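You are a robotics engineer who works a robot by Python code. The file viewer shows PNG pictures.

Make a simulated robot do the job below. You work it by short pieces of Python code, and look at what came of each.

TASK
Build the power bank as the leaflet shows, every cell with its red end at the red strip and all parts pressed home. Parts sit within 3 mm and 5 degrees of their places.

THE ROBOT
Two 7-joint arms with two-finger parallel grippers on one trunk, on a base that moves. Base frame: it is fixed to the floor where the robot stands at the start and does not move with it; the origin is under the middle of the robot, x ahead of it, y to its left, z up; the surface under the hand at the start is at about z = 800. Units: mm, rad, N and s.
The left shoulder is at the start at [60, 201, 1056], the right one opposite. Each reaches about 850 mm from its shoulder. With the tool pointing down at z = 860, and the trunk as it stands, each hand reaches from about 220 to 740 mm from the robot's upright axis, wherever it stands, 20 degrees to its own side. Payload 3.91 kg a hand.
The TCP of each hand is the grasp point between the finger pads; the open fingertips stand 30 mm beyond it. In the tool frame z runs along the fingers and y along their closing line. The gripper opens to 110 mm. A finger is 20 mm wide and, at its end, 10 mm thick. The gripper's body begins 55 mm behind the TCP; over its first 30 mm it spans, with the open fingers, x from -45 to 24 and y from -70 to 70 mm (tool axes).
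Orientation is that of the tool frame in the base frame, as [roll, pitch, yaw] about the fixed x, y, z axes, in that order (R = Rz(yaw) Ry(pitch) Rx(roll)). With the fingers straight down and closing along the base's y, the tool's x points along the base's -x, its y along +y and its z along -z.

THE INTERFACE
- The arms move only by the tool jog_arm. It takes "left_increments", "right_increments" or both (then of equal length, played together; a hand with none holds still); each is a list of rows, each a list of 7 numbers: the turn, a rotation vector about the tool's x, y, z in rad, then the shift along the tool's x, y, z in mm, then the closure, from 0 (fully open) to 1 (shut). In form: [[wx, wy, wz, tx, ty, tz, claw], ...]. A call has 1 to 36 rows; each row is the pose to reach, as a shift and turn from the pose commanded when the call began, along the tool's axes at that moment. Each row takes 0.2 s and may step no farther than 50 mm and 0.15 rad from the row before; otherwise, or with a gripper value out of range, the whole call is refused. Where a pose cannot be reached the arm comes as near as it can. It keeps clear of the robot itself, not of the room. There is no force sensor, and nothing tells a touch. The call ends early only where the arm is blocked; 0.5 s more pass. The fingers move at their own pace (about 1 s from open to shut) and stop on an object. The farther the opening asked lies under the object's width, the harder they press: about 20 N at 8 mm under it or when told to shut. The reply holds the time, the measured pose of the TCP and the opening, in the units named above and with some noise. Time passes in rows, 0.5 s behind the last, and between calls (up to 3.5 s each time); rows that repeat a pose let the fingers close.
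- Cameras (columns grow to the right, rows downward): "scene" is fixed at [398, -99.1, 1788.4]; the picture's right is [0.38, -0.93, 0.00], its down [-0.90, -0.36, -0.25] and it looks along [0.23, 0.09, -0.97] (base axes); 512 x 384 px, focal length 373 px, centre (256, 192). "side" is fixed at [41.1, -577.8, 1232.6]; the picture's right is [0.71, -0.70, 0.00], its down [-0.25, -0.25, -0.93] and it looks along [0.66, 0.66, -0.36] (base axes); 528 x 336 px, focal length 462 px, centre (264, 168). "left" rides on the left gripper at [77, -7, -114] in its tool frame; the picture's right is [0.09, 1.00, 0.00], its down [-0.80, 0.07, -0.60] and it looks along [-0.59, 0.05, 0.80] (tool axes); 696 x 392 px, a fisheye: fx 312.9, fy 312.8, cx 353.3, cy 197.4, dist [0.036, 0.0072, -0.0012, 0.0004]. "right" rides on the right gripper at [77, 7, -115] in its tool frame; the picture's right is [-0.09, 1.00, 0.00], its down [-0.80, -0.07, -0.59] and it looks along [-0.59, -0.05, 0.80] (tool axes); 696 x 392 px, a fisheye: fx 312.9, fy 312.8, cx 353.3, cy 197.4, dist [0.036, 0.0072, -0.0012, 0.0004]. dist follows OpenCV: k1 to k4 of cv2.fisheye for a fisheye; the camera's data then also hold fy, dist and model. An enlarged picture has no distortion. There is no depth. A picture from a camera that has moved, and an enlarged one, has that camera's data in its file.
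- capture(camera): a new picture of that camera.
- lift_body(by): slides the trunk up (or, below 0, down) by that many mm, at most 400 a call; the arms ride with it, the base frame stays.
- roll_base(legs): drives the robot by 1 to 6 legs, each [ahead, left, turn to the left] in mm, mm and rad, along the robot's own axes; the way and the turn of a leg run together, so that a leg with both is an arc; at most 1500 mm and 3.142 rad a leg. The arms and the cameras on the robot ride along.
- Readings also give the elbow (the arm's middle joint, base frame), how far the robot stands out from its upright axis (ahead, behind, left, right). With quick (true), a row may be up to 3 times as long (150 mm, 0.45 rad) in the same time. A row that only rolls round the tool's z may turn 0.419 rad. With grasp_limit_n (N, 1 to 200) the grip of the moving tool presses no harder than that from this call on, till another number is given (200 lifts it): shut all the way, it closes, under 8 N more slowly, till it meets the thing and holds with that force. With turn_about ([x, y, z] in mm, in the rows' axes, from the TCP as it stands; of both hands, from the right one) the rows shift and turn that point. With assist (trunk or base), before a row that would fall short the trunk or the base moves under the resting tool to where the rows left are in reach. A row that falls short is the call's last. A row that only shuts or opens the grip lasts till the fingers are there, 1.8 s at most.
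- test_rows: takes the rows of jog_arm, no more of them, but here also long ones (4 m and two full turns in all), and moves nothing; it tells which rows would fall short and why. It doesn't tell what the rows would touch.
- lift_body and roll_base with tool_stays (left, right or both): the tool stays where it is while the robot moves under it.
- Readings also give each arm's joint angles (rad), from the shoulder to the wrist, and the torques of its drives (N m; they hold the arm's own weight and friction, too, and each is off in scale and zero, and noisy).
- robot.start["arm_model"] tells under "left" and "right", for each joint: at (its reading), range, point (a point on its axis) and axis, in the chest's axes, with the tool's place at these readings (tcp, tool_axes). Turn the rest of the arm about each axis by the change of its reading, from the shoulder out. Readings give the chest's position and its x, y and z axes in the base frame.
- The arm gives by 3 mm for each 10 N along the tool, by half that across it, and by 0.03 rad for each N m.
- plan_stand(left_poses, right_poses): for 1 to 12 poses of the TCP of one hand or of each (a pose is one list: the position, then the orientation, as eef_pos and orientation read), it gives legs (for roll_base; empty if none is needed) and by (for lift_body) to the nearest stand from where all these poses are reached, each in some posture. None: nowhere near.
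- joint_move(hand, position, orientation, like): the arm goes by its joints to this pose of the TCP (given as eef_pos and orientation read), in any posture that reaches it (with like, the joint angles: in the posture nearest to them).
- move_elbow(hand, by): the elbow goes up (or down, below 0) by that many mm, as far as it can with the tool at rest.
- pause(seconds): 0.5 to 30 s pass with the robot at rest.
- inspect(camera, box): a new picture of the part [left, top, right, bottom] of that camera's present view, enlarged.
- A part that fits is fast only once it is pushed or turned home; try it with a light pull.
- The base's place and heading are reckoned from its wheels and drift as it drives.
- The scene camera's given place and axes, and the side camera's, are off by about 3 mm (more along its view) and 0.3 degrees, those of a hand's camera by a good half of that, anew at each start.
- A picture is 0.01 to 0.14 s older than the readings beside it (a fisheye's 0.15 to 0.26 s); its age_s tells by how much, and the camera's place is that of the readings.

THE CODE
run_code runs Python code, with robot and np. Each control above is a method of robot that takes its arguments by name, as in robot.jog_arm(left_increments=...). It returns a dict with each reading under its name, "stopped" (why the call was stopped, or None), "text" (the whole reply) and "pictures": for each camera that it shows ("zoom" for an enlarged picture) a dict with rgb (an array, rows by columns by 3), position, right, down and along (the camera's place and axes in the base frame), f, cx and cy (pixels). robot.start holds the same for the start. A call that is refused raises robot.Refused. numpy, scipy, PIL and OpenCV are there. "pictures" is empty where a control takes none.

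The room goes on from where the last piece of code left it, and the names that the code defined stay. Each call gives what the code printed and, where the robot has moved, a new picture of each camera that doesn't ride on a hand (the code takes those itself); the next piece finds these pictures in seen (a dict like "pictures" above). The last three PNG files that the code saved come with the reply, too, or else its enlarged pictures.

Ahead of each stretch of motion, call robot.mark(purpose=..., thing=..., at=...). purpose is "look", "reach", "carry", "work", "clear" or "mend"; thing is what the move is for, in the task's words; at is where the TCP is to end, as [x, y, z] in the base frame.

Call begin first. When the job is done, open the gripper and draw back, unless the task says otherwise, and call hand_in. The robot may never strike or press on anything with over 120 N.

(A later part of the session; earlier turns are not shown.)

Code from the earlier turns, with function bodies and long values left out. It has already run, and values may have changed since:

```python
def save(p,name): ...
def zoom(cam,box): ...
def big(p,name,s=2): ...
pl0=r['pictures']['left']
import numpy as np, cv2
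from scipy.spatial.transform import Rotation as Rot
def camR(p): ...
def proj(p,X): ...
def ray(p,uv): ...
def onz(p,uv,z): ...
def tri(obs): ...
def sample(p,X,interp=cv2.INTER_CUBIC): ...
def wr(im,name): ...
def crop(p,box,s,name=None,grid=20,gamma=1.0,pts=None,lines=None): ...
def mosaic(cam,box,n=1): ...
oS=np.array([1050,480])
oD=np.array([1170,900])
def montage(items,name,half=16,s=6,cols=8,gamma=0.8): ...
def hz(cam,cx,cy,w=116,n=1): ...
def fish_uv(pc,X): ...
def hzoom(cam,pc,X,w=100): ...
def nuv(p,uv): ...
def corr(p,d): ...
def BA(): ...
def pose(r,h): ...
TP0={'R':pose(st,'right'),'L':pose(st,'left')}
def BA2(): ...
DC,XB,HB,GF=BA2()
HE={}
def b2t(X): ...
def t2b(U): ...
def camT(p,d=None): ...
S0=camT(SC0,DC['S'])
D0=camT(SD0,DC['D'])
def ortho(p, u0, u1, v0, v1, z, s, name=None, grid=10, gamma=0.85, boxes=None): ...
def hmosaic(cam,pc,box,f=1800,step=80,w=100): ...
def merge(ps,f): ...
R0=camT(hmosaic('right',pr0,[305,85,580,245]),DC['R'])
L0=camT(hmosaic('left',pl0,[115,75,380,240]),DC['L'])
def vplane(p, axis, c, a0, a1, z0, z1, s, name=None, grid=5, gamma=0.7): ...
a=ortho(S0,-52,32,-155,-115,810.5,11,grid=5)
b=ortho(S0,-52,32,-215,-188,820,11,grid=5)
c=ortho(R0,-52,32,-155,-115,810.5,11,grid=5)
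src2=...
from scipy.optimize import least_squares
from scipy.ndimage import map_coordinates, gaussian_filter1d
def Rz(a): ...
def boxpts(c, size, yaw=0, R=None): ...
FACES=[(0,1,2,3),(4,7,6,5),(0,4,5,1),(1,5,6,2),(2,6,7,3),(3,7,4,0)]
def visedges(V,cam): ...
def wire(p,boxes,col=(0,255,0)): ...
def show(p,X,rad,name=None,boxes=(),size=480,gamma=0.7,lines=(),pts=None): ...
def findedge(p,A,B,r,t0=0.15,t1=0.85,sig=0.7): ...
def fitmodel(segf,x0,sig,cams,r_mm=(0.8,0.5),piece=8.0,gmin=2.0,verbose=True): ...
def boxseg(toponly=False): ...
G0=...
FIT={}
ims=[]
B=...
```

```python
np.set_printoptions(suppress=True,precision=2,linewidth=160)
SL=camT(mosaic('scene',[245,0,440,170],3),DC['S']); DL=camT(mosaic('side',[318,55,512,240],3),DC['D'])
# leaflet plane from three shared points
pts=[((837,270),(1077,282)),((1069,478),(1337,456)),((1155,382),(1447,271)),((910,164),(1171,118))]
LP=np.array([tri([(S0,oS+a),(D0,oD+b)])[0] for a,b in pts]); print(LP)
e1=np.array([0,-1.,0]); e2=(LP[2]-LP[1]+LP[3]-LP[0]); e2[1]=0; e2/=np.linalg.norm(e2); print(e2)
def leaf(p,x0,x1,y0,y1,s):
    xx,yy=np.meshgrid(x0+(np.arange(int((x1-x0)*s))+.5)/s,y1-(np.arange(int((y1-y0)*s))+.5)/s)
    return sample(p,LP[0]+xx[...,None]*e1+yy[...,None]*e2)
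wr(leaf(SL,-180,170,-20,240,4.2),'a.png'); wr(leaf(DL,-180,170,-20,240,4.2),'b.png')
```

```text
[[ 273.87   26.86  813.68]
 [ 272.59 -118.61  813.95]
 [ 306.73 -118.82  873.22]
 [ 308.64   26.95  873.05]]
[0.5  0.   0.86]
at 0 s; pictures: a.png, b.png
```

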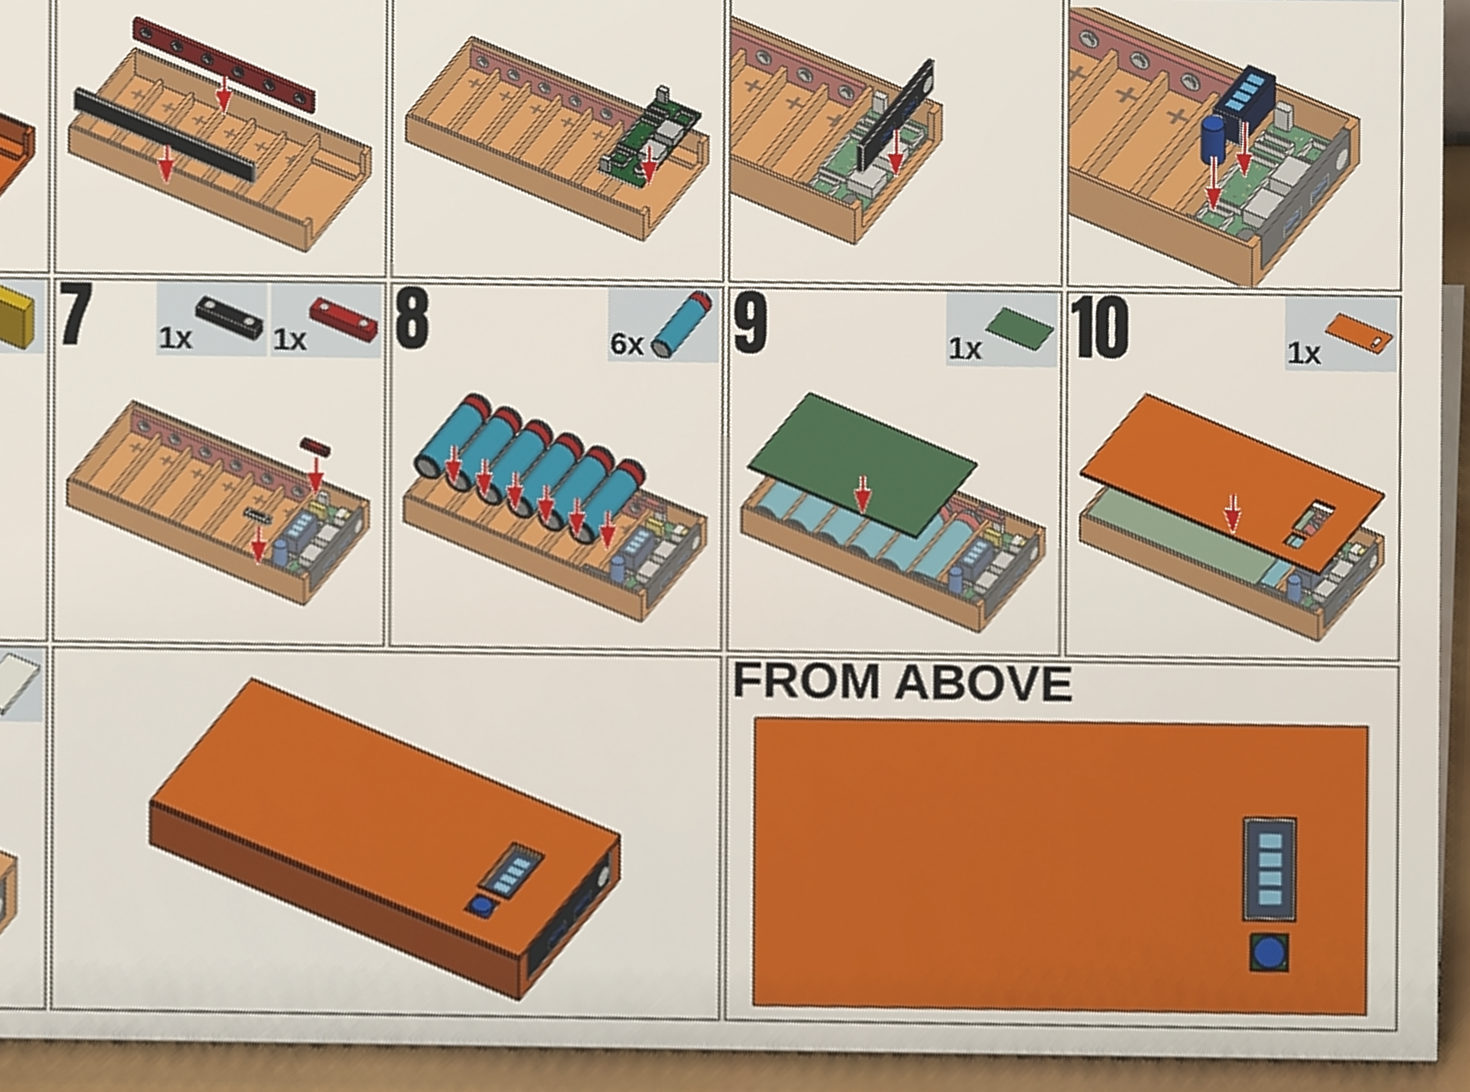

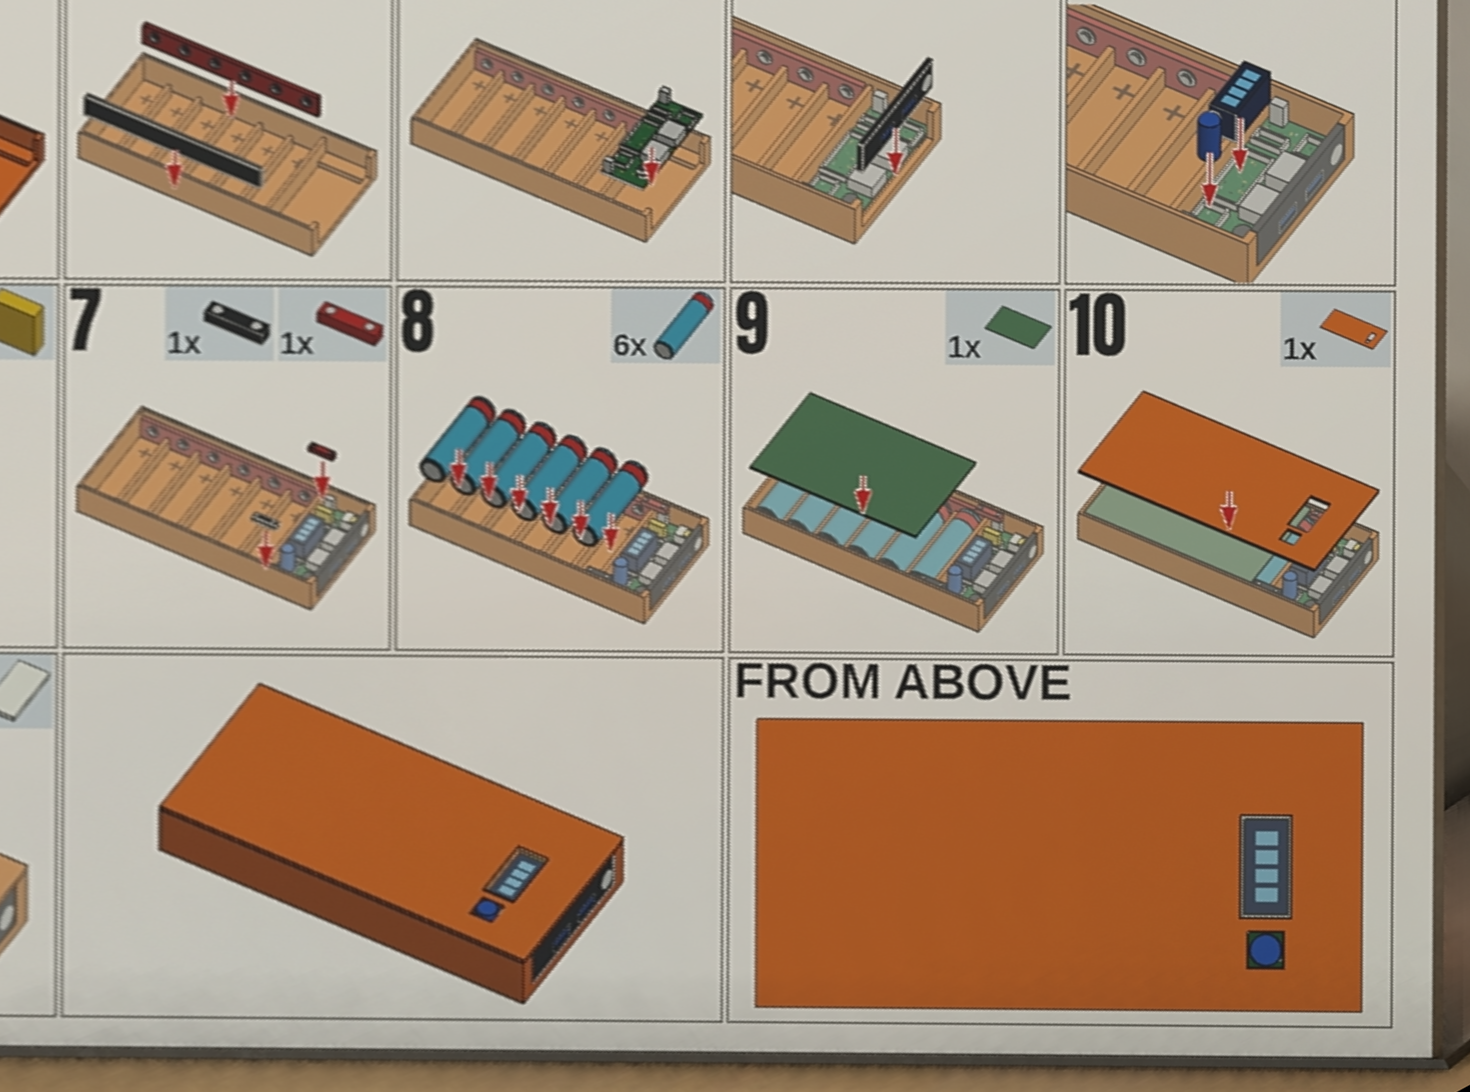

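```python
wr(leaf(DL,-8,155,85,175,9.5),'a.png'); wr(leaf(DL,-165,-2,85,175,9.5),'b.png'); 
wr(np.hstack([leaf(DL,-245,-160,85,175,9),leaf(SL,-250,-165,85,175,9)]),'c.png')
```

```text
at 0 s; pictures: a.png, b.png, c.png
```

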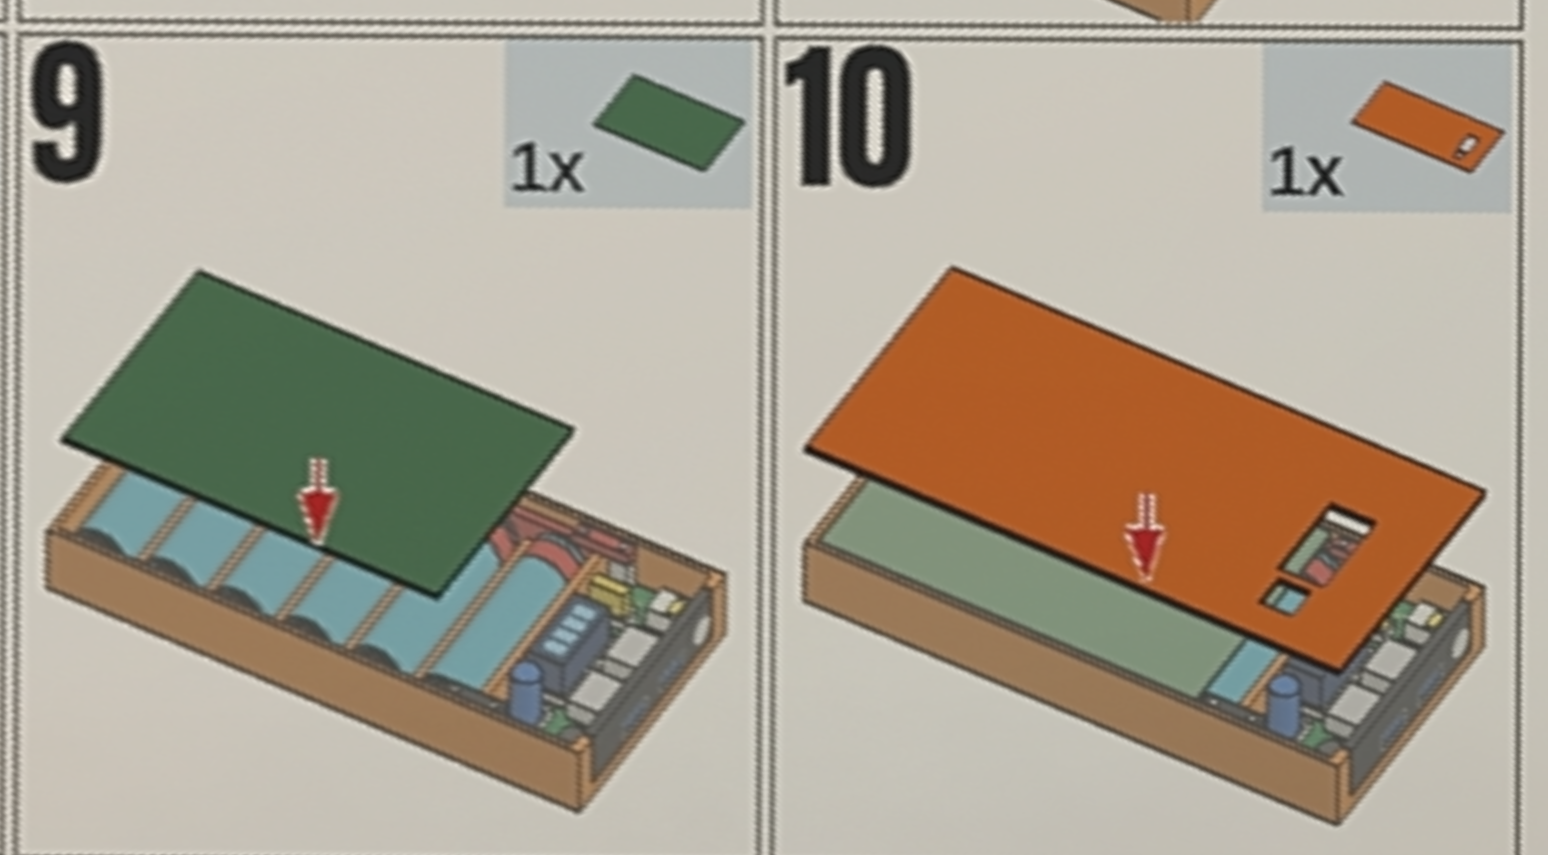

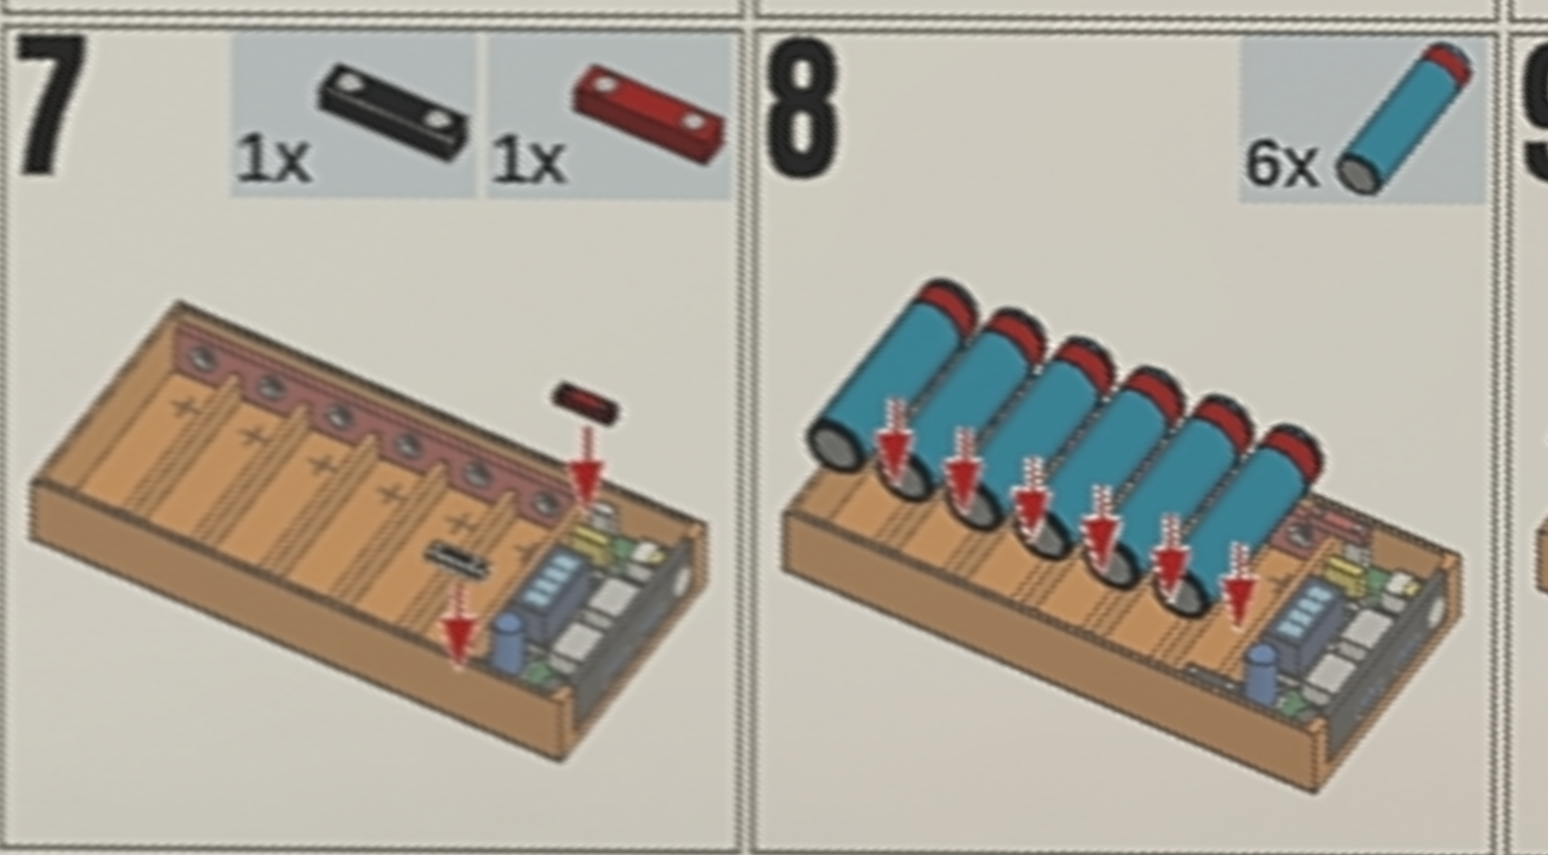

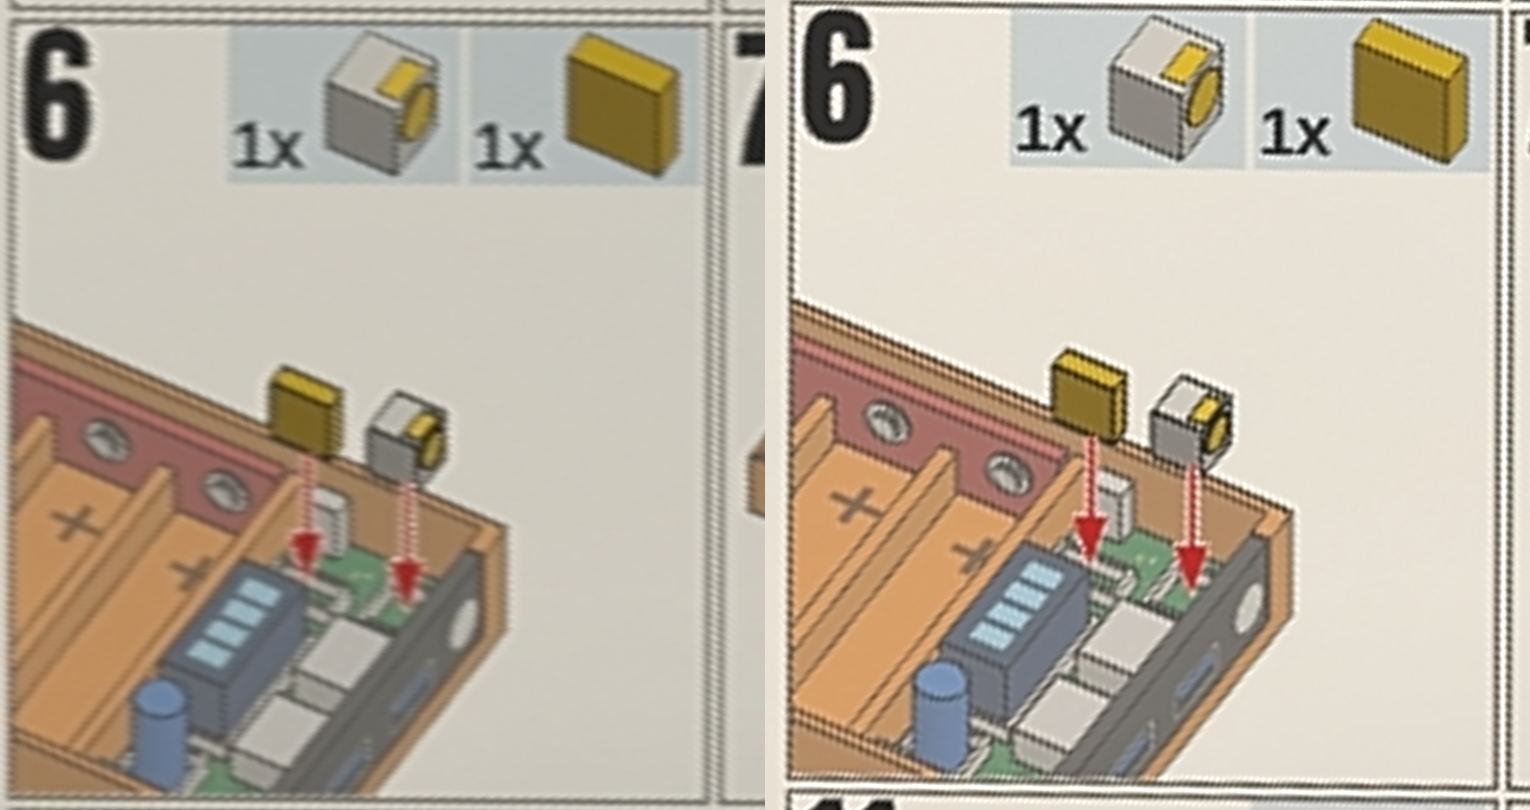

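```python
def rim(x,p,x0): # u,v,z,yaw,outer hu,hv, inner hu,hv
    R=Rz(x[3]); c=np.array(x[:3]); f=lambda a,b:c+R@[a,b,0]
    return [(f(s*x[4],-x[5]+4),f(s*x[4],x[5])) for s in(1,-1)]+[(f(s*x[6],-x[7]+4),f(s*x[6],x[7])) for s in(1,-1)]+[(f(-x[4],x[5]),f(x[4],x[5])),(f(-x[6],x[7]),f(x[6],x[7]))]
print('rim',fitmodel(rim,[0,0,833.4,0,40,85.1,38,83.1],[1,0,1,1,1,1,1,1],[S0,D0,L0],r_mm=(0.6,0.45)))
for k,x0,cams in (('part',[0,-47.9,828.3,0,76,2.8,15],[S0,D0,R0]),('postA',[35.6,-83.5,833.4,0,4.8,3.2,15],[S0,D0,R0,L0]),('postB',[-35.6,-83.5,833.4,0,4.8,3.2,15],[S0,D0,R0,L0]),('sill',[0,-83.5,815.8,0,66,3.2,2],[S0,D0,R0,L0]),('ledge',[33.2,-65.6,816.7,0,9.6,32.6,3],[S0,D0,R0])):
    print(k,fitmodel(boxseg(True),x0,[1,1,1,0,1,1,0],cams,r_mm=(0.6,0.45)))
def holes(x,p,x0):
    V=boxpts([x[0],x[1],813.8],[x[2],x[3],0]); return [(V[i],V[(i+1)%4]) for i in range(4)]
print('hole',fitmodel(holes,[98.3,165.4,14.6,28.6],[1,1,1,1],[S0],r_mm=(0.7,0.45)))
print('hole',fitmodel(holes,[98.3,142.4,10.2,10.2],[1,1,1,1],[S0],r_mm=(0.7,0.45)))
a=ortho(S0,160,238,15,222,812,6.5,grid=10); b=ortho(S0,-42,42,-112,95,822.3,6.5,grid=10); wr(np.vstack([a,b]),'a.png')
a=vplane(D0,'u',167.7,15,222,797,830,6.5,grid=5); b=ortho(S0,-42,42,-112,95,813.3,6.5,grid=10); wr(np.vstack([a,b]),'b.png')
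```

```text
n 257 med res mm 0.054 >0.3: 0  rim [  0.01   0.   833.3    0.02  40.04  85.19  38.16  83.36]
n 57 med res mm 0.092 >0.3: 0  part [  0.09 -48.19 828.52   0.    75.74   2.57  15.  ]
n 16 med res mm 0.036 >0.3: 1  postA [ 35.51 -83.43 833.39   0.     4.66   3.32  15.  ]
n 16 med res mm 0.077 >0.3: 0  postB [-35.45 -83.39 833.44   0.     4.59   3.3   15.  ]
n 65 med res mm 0.045 >0.3: 4  sill [ -0.33 -83.38 815.85   0.    66.71   3.32   2.  ]
n 24 med res mm 0.066 >0.3: 0  ledge [ 33.03 -65.59 816.92   0.     9.84  31.81   3.  ]
n 8 med res mm 0.011 >0.3: 0  hole [ 98.21 165.4   14.59  28.61]
n 4 med res mm 0.003 >0.3: 0  hole [ 98.24 142.37  10.37  10.4 ]
at 0 s; pictures: a.png, b.png
```

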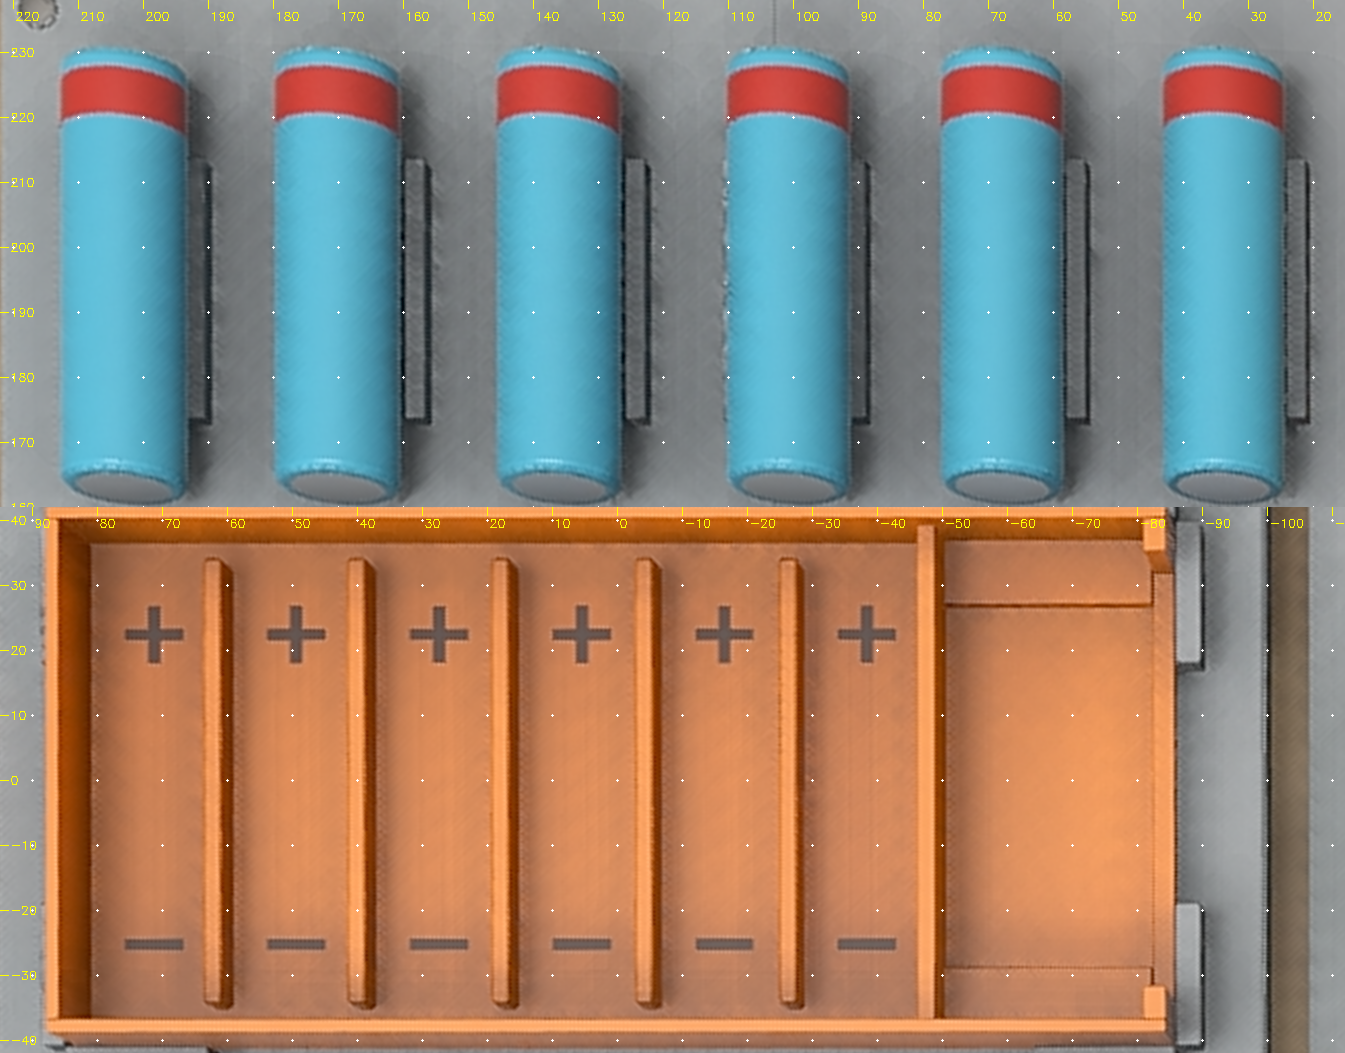

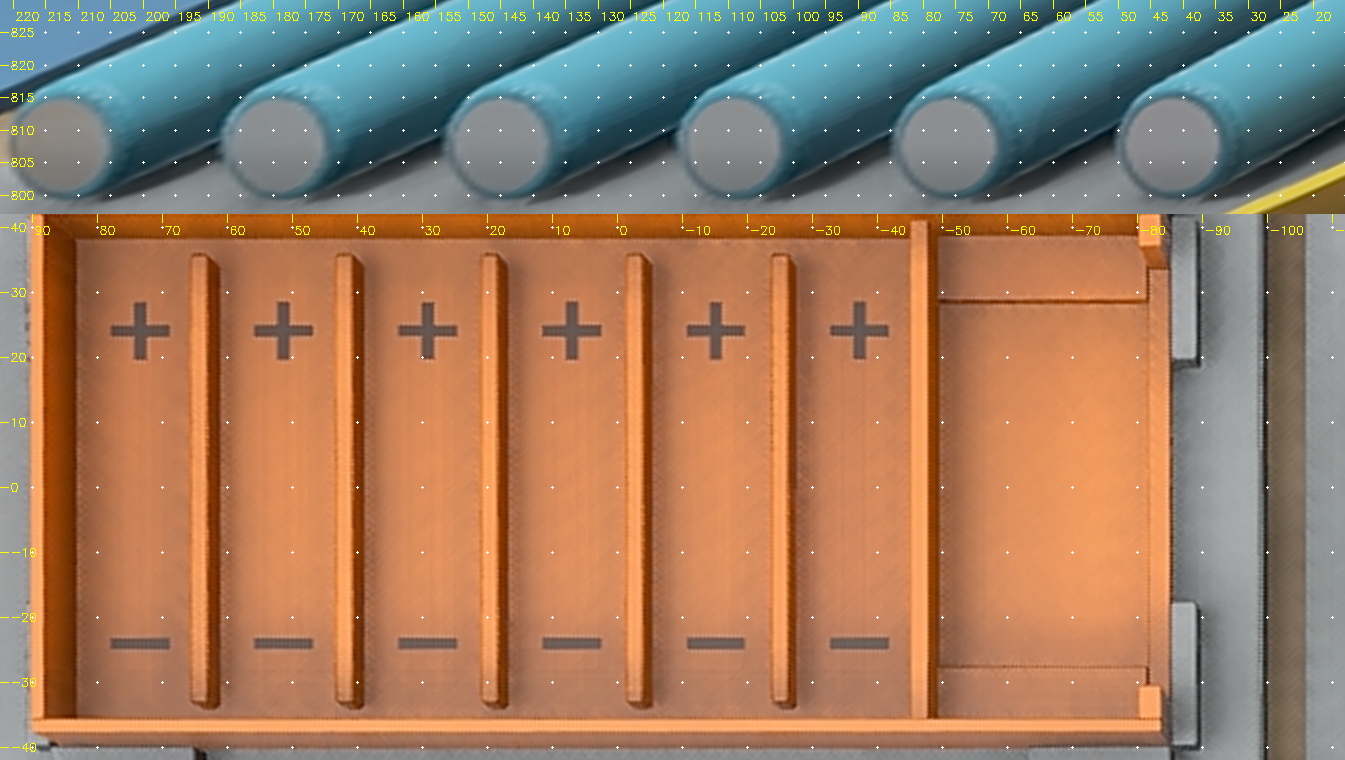

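```python
DEF=np.diag([-1.,1,-1])
def Rtool(psi,tx=0,ty=0):
    # psi: yaw in the table frame; tx,ty: lean about the tool's x,y (deg)
    return Rz(psi)@DEF@Rot.from_euler('xy',[tx,ty],degrees=True).as_matrix()
AM=robot.start['arm_model']['left']
def fk(q):
    T=np.eye(4)
    for i in range(7):
        a=np.array(AM['axis'][i]); a=a/np.linalg.norm(a); p=np.array(AM['point'][i]); R=Rot.from_rotvec(a*(q[i]-AM['at'][i])).as_matrix()
        M=np.eye(4); M[:3,:3]=R; M[:3,3]=p-R@p; T=T@M
    return T[:3,:3]@np.array(AM['tcp'])+T[:3,3], T[:3,:3]@np.array(AM['tool_axes']).T
tests=[(90,0,846,-90),(-36,18,863,-90),(36,18,863,-90),(-10,-144,845,0),(0,-74,852,0),(-10,-200,845,0),(55,-166,845,0),(128,83,840,-38),(27,-75,864,90),(152,-1,842,60),(125,-207,841,0),(195,203,847,-90),(195,203,900,-90),(200,-85,840,-90),(40,165,840,0),(0,0,862,-90),(200,-195,840,0),(200,-195,900,0)]
t0,Rl=pose(robot.start,'left')
for (cu,cv,h) in ((-430,-160,-12),(-415,-165,-10)):
    print('stand',cu,cv,h)
    for u,v,z,psi in tests:
        Xr=Rz(-h)@(np.array([u,v,z])-[cu,cv,0]); Rr=Rz(-h)@Rtool(psi)
        row=list(Rot.from_matrix(Rl.T@Rr).as_rotvec())+list(Rl.T@(Xr-t0))+[0]
        r=robot.test_rows(left_increments=[row]); print((u,v,z,psi),Xr.round(0),int(np.linalg.norm(Xr[:2]-[60,201])),r['text'][:150])
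sc=camT(robot.start['pictures']['scene'],DC['S'])
print('table edge',onz(S0,oS+[300,757],799.7),onz(S0,oS+[600,1045],799.7))
print('base front', [t2b(onz(sc,uv,z)) for uv,z in (((215,303),300),((215,303),150))])
```

```text
stand -430 -160 -12
(90, 0, 846, -90) [475. 265. 846.] 420 every row is in reach
(-36, 18, 863, -90) [348. 256. 863.] 293 every row is in reach
(36, 18, 863, -90) [419. 271. 863.] 365 every row is in reach
(-10, -144, 845, 0) [407. 103. 845.] 361 every row is in reach
(0, -74, 852, 0) [403. 174. 852.] 343 every row is in reach
(-10, -200, 845, 0) [419.  48. 845.] 390 every row is in reach
(55, -166, 845, 0) [476.  95. 845.] 428 every row is in reach
(128, 83, 840, -38) [495. 354. 840.] 461 every row is in reach
(27, -75, 864, 90) [429. 178. 864.] 370 every row is in reach
(152, -1, 842, 60) [536. 277. 842.] 482 every row is in reach
(125, -207, 841, 0) [553.  69. 841.] 509 every row is in reach
(195, 203, 847, -90) [536. 485. 847.] 554 every row is in reach
(195, 203, 900, -90) [536. 485. 900.] 554 every row is in reach
(200, -85, 840, -90) [601. 204. 840.] 540 every row is in reach
(40, 165, 840, 0) [392. 416. 840.] 395 every row is in reach
(0, 0, 862, -90) [387. 246. 862.] 330 every row is in reach
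(200, -195, 840, 0) [624.  97. 840.] 573 every row is in reach
(200, -195, 900, 0) [624.  97. 900.] 573 every row is in reach
stand -415 -165 -10
(90, 0, 846, -90) [469. 250. 846.] 411 every row is in reach
(-36, 18, 863, -90) [341. 246. 863.] 285 every row is in reach
(36, 18, 863, -90) [412. 259. 863.] 357 every row is in reach
(-10, -144, 845, 0) [395.  91. 845.] 352 every row is in reach
(0, -74, 852, 0) [393. 162. 852.] 335 every row is in reach
(-10, -200, 845, 0) [405.  36. 845.] 382 every row is in reach
(55, -166, 845, 0) [463.  81. 845.] 420 every row is in reach
(128, 83, 840, -38) [492. 339. 840.] 453 every row is in reach
(27, -75, 864, 90) [420. 165. 864.] 361 every row is in reach
(152, -1, 842, 60) [530. 260. 842.] 473 every row is in reach
(125, -207, 841, 0) [539.  52. 841.] 501 every row is in reach
(195, 203, 847, -90) [537. 468. 847.] 546 every row is in reach
(195, 203, 900, -90) [537. 468. 900.] 546 every row is in reach
(200, -85, 840, -90) [592. 186. 840.] 531 every row is in reach
(40, 165, 840, 0) [391. 404. 840.] 388 every row is in reach
(0, 0, 862, -90) [380. 235. 862.] 321 every row is in reach
(200, -195, 840, 0) [611.  77. 840.] 564 every row is in reach
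(200, -195, 900, 0) [611.  77. 900.] 564 every row is in reach
table edge [-66.23  41.36 799.7 ] [ -63.4  -144.57  799.7 ]
base front [array([270.85,  17.71, 300.  ]), array([258.44,  29.17, 150.  ])]
at 0 s; pictures: scene, side
```

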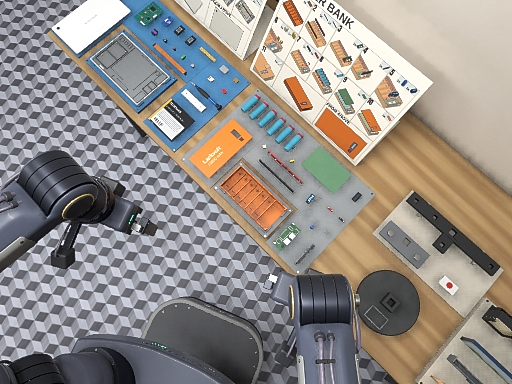

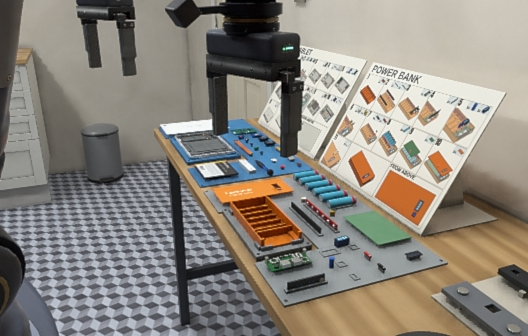

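```python
goal=t2b([-430,-160,0]); th=np.radians(-22.42-12)
d=Rot.from_euler('z',-th/2).as_matrix()@(goal-[1.3,-2.5,0])/(np.sin(th/2)/(th/2)); print(goal,d)
lt=goal+Rot.from_euler('z',th).as_matrix()@np.array([410,172,1139])
robot.mark(purpose='reach',thing='black strip',at=[float(x) for x in lt])
r=robot.roll_base(legs=[[float(d[0]),float(d[1]),float(th)]]); print(r['text'])
LAST=r
```

```text
[140.19   8.83   0.  ] [131.28  52.7    0.  ]
clock: 2.1
left_eef_pos: [575.1, -84.2, 1138.9]
left_orientation: [3.141, -0.001, 2.53]
left_opening: 110.0
left_joint angles: [-0.393, 0.201, -0.049, 1.597, -0.321, 1.471, 0.396]
left_joint torques: [-2.09, -6.92, 1.18, -7.36, 0.15, -0.07, -0.03]
left_elbow: [407.5, 181.4, 1375.3]
right_eef_pos: [367.6, -370.1, 1092.0]
right_orientation: [-3.142, 0.0, 2.529]
right_opening: 110.1
right_joint angles: [-0.152, 0.199, 0.154, 1.737, -0.374, 1.333, 0.417]
right_joint torques: [-2.91, -7.24, 2.1, -6.14, -0.04, 0.02, -0.07]
right_elbow: [68.3, -314.8, 1370.2]
trunk travel left (down, up): [-500.0, 90.0]
robot x, y, heading: [138.6, 9.1, -0.61]
stands out: [459.0, 287.0, 362.0, 377.0]
chest position: [140.7, 10.2, 1055.9]
chest axes: [[0.8193, -0.5733, -0.0009], [0.5733, 0.8193, 0.0], [0.0007, -0.0005, 1.0]]
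at 2 s; pictures: scene, side
```

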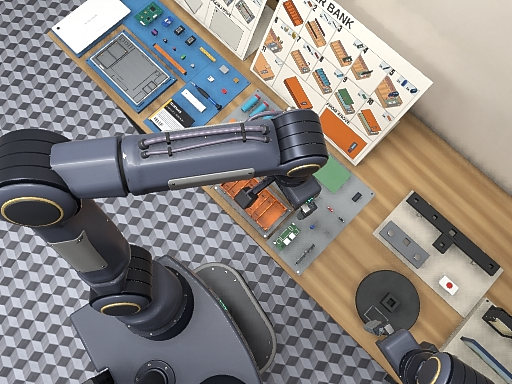

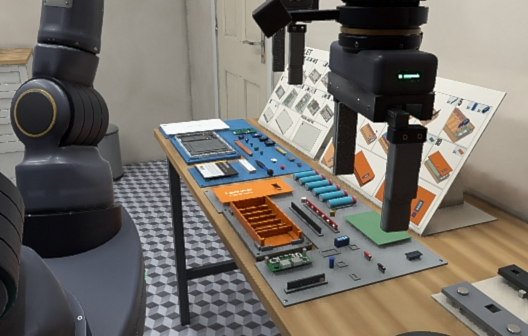

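```python
src3='''
class Box:
    def __init__(s,c,size,yaw=0,edges='all',R=None):
        s.c=np.array(c,float); s.size=np.array(size,float); s.R=Rz(yaw) if R is None else np.array(R); s.edges=edges
    @property
    def V(s): return boxpts(s.c,s.size,R=s.R)
    def hit(s,o,X,grow=0.0,eps=0.25):
        """does the box hide points X from o"""
        ctr=s.c-s.R[:,2]*s.size[2]/2; h=s.size/2+grow
        a=(o-ctr)@s.R; d=(X-o)@s.R; L=np.linalg.norm(d,axis=1); d=d/L[:,None]; d=np.where(np.abs(d)<1e-9,1e-9,d)
        t1=(-h-a)/d; t2=(h-a)/d; tn=np.minimum(t1,t2).max(1); tf=np.maximum(t1,t2).min(1)
        return (tn<tf-0.02)&(tn<L-eps)&(tf>0)
def ext(u0,u1,v0,v1,z0,z1,edges='all'): return Box([(u0+u1)/2,(v0+v1)/2,z1],[abs(u1-u0),abs(v1-v0),z1-z0],0,edges)
def frame(c,du,dv,w,h,R=None):
    R=np.eye(3) if R is None else R; c=np.array(c,float)
    return [Box(c+R@[s*(du-w)/2,0,0],[w,dv,h],R=R,edges='top') for s in(1,-1)]+[Box(c+R@[0,s*(dv-w)/2,0],[du,w,h],R=R,edges='top') for s in(1,-1)]
def samples(p,boxes,occl,step=4.0,margin=0.0):
    o=np.asarray(p['position']); P=[];Dn=[];ID=[]
    for bi,b in enumerate(boxes):
        if b.edges is None: continue
        V=b.V
        E=[(0,1),(1,2),(2,3),(0,3)] if b.size[2]==0 else visedges(V,o)
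        for i,j in E:
            if b.edges=='top' and j>3: continue
            L=np.linalg.norm(V[j]-V[i])
            if L<2.9: continue
            n=max(1,int((L-1.0)/step))
            for k in range(n): P.append(V[i]+(V[j]-V[i])*(0.5+(k+.5)/n*(L-1.0))/L); Dn.append((V[j]-V[i])/L); ID.append(bi)
    P=np.array(P);Dn=np.array(Dn);ID=np.array(ID)
    z=(P-o)@camR(p)[2]; uv=proj(p,P); H,W=p['rgb'].shape[:2]
    ok=(z>20)&(uv[:,0]>25)&(uv[:,0]<W-25)&(uv[:,1]>25)&(uv[:,1]<H-25)
    P,Dn,ID=P[ok],Dn[ok],ID[ok]; ok=np.ones(len(P),bool)
    for b,g in occl:
        if b.size[2]>0:
            for e in (-1,1): ok&=~b.hit(o,P+Dn*e*0.9,g)
    return P[ok],Dn[ok],ID[ok]
def profiles(p,P,Dn,r,half=0.9,sig=1.0):
    a=proj(p,P-Dn*half); b=proj(p,P+Dn*half); m=proj(p,P); d=b-a; n=np.stack([-d[:,1],d[:,0]],1)/np.linalg.norm(d,axis=1)[:,None]
    os_=np.arange(-r-4,r+4.01,0.5); ts=np.linspace(-.5,.5,7)
    Q=m[:,None,None]+ts[None,:,None,None]*d[:,None,None]+os_[None,None,:,None]*n[:,None,None]
    Q=Q.reshape(len(P),-1,2)-.5
    I=cv2.remap(np.asarray(p['rgb'],np.float32),Q[...,0].astype(np.float32),Q[...,1].astype(np.float32),cv2.INTER_LINEAR).reshape(len(P),7,len(os_),3).mean(1)
    g=np.linalg.norm(gaussian_filter1d(I,sig*2,axis=1,order=1,mode='nearest'),axis=2)*2
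    return m,n,os_,g
def peaks(os_,g,rr,gmin):
    pk=np.zeros_like(g,bool); pk[:,1:-1]=(g[:,1:-1]>=g[:,:-2])&(g[:,1:-1]>g[:,2:])
    rr=np.broadcast_to(rr,(len(g),))[:,None]
    sc=np.where(pk&(np.abs(os_)[None]<=rr),g*(1-0.7*(os_[None]/rr)**2),0); i=sc.argmax(1); k=np.arange(len(g))
    ok=(sc[k,i]>0)&(g[k,i]>gmin); i=np.clip(i,1,g.shape[1]-2)
    den=g[k,i-1]-2*g[k,i]+g[k,i+1]; den=np.where(np.abs(den)<1e-9,-1e-9,den)
    return os_[i]+0.25*(g[k,i-1]-g[k,i+1])/den,ok
def movecam(p,x,piv):
    q=dict(p); R=Rot.from_rotvec(x[3:6]).as_matrix(); q['position']=piv+R@(np.asarray(p['position'])-piv)+x[:3]
    q['right'],q['down'],q['along']=camR(p)@R.T; return q
def locate(p,boxes,occl,search=2.5,sig=(1.5,1.5,1.5,.004,.004,.004),gmin=1.5,verbose=True,radii=(0.8,0.5,0.35)):
    sig=np.array(sig); piv=np.asarray(p['position'],float); x=np.zeros(6); q=p
    P,Dn,ID=samples(q,boxes,occl); k=p['f']/((P-piv)@camR(p)[2])
    if search>0:
        m,n,os_,g=profiles(q,P,Dn,search*1.6*k.max(),sig=1.5); g=np.minimum(g,8)
        J=np.stack([((proj(movecam(p,np.eye(6)[i],piv),P)-m)*n).sum(1) for i in range(3)],1)
        gr=np.arange(-search,search+.01,0.25); best=(-1,None); kk=np.arange(len(P))
        for dz in np.arange(-search,search+.01,0.5):
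            T=np.stack(np.meshgrid(gr,gr,[dz]),-1).reshape(-1,3); o=T@J.T
            s=g[kk[None],np.clip(np.round((o-os_[0])*2).astype(int),0,len(os_)-1)].mean(1)*(1-0.05*(T**2).sum(1)/search**2)
            if s.max()>best[0]: best=(s.max(),T[s.argmax()])
        x[:3]=best[1]; q=movecam(p,x,piv)
    for rr in radii:
        P,Dn,ID=samples(q,boxes,occl); k=p['f']/((P-piv)@camR(p)[2]); rp=np.maximum(rr*k,1.5)
        m,n,os_,g=profiles(q,P,Dn,rp.max()); o,ok=peaks(os_,g,rp,gmin)
        tgt=(m+o[:,None]*n)[ok]; n_=n[ok]; P_=P[ok]; k_=k[ok]
        f=lambda y:np.concatenate([((proj(movecam(p,y*sig,piv),P_)-tgt)*n_).sum(1)/k_/0.1,y*2])
        s=least_squares(f,x/sig,loss='cauchy',f_scale=1.5); x=s.x*sig; q=movecam(p,x,piv)
    res=s.fun[:-6]*0.1
    q['fit']=dict(P=P_,res=res,ID=ID[ok],x=x,miss=P[~ok],n=n_,tgt=tgt,k=k_)
    if verbose: print('locate: %d/%d pts, med %.3f, >0.2: %d'%(ok.sum(),len(ok),np.median(np.abs(res)),(np.abs(res)>.2).sum()),'shift',x[:3].round(2),'deg',np.degrees(x[3:]).round(2))
    return q
def drawfit(q,name,s=None,boxes=(),gamma=0.7):
    H,W=q['rgb'].shape[:2]; s=s or min(1500/W,1100/H)
    im=crop(q,[0,0,W,H],s,grid=0,gamma=gamma,lines=wire(q,[b.V for b in boxes],(255,0,255)))
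    for uv,e in zip(proj(q,q['fit']['P'])*s,q['fit']['res']): cv2.circle(im,(int(uv[0]),int(uv[1])),2,(0,255,0) if abs(e)<.15 else (255,0,0),-1)
    for uv in (proj(q,q['fit']['miss'])*s if len(q['fit']['miss']) else []): cv2.circle(im,(int(uv[0]),int(uv[1])),2,(0,0,255),-1)
    wr(im,name)
'''
open('geo.py','a').write(src3); exec(src3)
ZM=802.72; ZF=813.35; ZR=833.35
CELLV=[73.4,51.28,29.16,7.04,-15.08,-37.2]
W={}
W['mat']=[ext(-60.1,247.8,105.2,225.6,799.7,ZM,'top'),ext(60.2,247.8,-105.2,105.2,799.7,ZM,'top'),ext(-60.1,247.8,-228.35,-105.2,799.7,ZM,'top')]
W['fixture']=[ext(-54.2,54.2,-99.2,99.2,799.7,811.3,None)]+[ext(su*40.6,su*44.6,sv*63,sv*85.2,811.3,819.4,None) for su in(1,-1) for sv in(1,-1)]+[ext(su*18.5,su*40.2,sv*85.7,sv*89.7,811.3,819.4,None) for su in(1,-1) for sv in(1,-1)]
W['case']=[ext(38.15,40.05,-85.1,85.2,811.35,ZR,'top'),ext(-40.05,-38.15,-85.1,85.2,811.35,ZR,'top'),ext(-40.05,40.05,83.3,85.2,811.35,ZR,'top'),
  ext(-38.1,38.1,-49.5,-46.9,ZF,828.45,'top'),ext(33.2,38.15,-85.1,-81.75,ZF,ZR,'top'),ext(-38.15,-33.2,-85.1,-81.75,ZF,ZR,'top'),ext(-33.2,33.2,-85.1,-81.75,ZF,815.85,'top'),
  ext(28.1,38.1,-81.5,-49.6,ZF,816.9,'top'),ext(-38.1,-28.1,-81.5,-49.6,ZF,816.9,'top')]
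W['ribs']=[ext(-34,34,v-11.06-1.35,v-11.06+1.35,ZF,822.4,None) for v in CELLV[:5]]
W['marks']=[b for v in CELLV for b in (Box([24.1,v,ZF+.1],[1.8,9,0]),Box([24.1,v,ZF+.1],[9,1.8,0]),Box([-24.1,v,ZF+.1],[1.8,9,0]))]
def fb(k,h=None,edges='all'): x=FIT[k]; return Box(x[:3],[x[4],x[5],h or x[6]],x[3],edges)
def boardboxes(c,R=np.eye(3)):
    c=np.array(c,float); at=lambda a,b,z:c+R@[a,b,z]
    B=[Box(c,[74.7,31,1.6],R=R,edges='top')]+[Box(at(s*10.02,-8.7,6.8),[13.9,13.05,6.8],R=R) for s in(1,-1)]+[Box(at(s*35.15,10.5,10.8),[3.8,5.7,10.8],R=R) for s in(1,-1)]
    for a,b,du,dv in ((26.55,-9.05,11.8,11.8),(23.05,7.53,6.8,13.8),(0,7.53,28.8,14.8),(-23.05,7.53,11.8,11.8)): B+=frame(at(a,b,3.53),du,dv,1.0,3.5,R)
    return B+[Box(at(-26,-9,4),[8,8,4],R=R,edges=None)]
W['board']=boardboxes([-9.97,-135.3,811.42])
W['lamp']=[Box([128.39,82.63,812.75],[9,9,10],51.4)]; W['fuse']=[Box([151.73,-1.51,814.75],[11,4,12],-27.9)]; W['disp']=[Box([108.64,-110.17,817.55],[26,12,14.8],5.15)]
W['rlink']=[Box([125.45,-167.4,813.55],[4.4,17.9,3.3])]; W['blink']=[Box([125.45,-207.5,813.55],[4.4,17.9,3.3])]
W['win']=[Box([200.5,-195.5,812.2],[28,14,2])]; W['pad']=[Box([200.55,-85.1,811.2],[74.5,120.3,0.8],edges='top')]
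W['lid']=[Box([40.11,165.4,813.75],[170.35,80.15,2],edges='top'),Box([98.22,165.4,813.76],[14.6,28.6,0]),Box([98.23,142.37,813.76],[10.4,10.4,0])]
W['plate']=[Box([-9.84,-200.35,820.2],[65.1,3,17.45],0,'top')]
W['rstrip']=[Box([125.46,0.1,818.6],[3,128.1,15.9],0,'top')]; W['bstrip']=[Box([90.4,0,818.6],[3,128.1,15.9],0,'top')]
W['btn']=[Box([55.25,-165.75,820.7],[9,9,18],0,None)]
CELL0=[(195.4,v) for v in (203,170,136.1,100.7,67.9,33.8)]
for i,(u,v) in enumerate(CELL0): W['cell%d'%i]=[Box([u,v,821.1],[65,18.4,18.4],0,None)]
W['stands']=frame([125.4,0,806.3],10.2,135.4,3,3.6)+frame([90.35,0,806.3],10.2,135.4,3,3.6)+frame([-10,-200.4,807.3],72.4,10.2,3,4.6)
HEL=[HE['L'][0].copy(),HE['L'][1].copy()]   # camera place and axes in the tool frame
def cam2tool(q):
    R=camR(q).T@HEL[1]; return np.asarray(q['position'])-R@HEL[0],R
def tool2cam(t,R,p=None):
    q=dict(p or {}); q['position']=t+R@HEL[0]; q['right'],q['down'],q['along']=HEL[1]@R.T; return q
def handboxes(t,R,op):
    F=R@np.diag([1.,-1,-1]); B=[]   # boxes hang down from their 'top' = the end nearest the wrist
    Rb=R@np.diag([1.,-1,-1])
    def tb(x0,x1,y0,y1,z0,z1): return Box(t+R@[(x0+x1)/2,(y0+y1)/2,z0],[abs(x1-x0),abs(y1-y0),z1-z0],R=Rb,edges=None)
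    for s in(1,-1): B+=[tb(-10,10,s*op/2,s*(op/2+10),6,30),tb(-12,12,s*op/2,s*(op/2+15.5),-56,9)]
    return B+[tb(-45,25,-72,72,-100,-54)]
def snap(box=(215,40,495,250),f=1500,step=90,w=110):
    pc=robot.capture(camera='left')['pictures']['left']
    p=hmosaic('left',pc,box,f,step,w); return p
def world(skip=()): return [b for k in W if k not in skip for b in W[k]]
GIVEN_NOM=(np.array([77.,-7.,-114.6]),camR(pl0)@TP0['L'][1])
p=snap((150,40,480,250),1500); print(p['rgb'].shape)
q=camT(p,DC['L']); t,R=cam2tool(q); print(t, b2t(LAST['left_eef_pos']))
wb=world(); oc=[(b,0) for b in wb]+[(b,1.5) for b in handboxes(t,R,110)]
q=locate(q,wb,oc,search=6,sig=(5,5,2,.004,.004,.01),radii=(2,1.2,0.8,0.5,0.4)); drawfit(q,'a.png'); print(cam2tool(q)); Q1=q; P1=p
```

```text
(1780, 2247, 3)
[   7.45  -80.27 1139.42] [   7.52  -80.12 1138.9 ]
locate: 1274/1463 pts, med 0.075, >0.2: 236 shift [ 1.91  2.05 -0.93] deg [0.02 0.16 0.34]
(array([   9.1 ,  -77.74, 1138.28]), array([[-0.98,  0.21, -0.  ],
       [ 0.21,  0.98,  0.  ],
       [ 0.01,  0.  , -1.  ]]))
at 2 s; pictures: a.png
```

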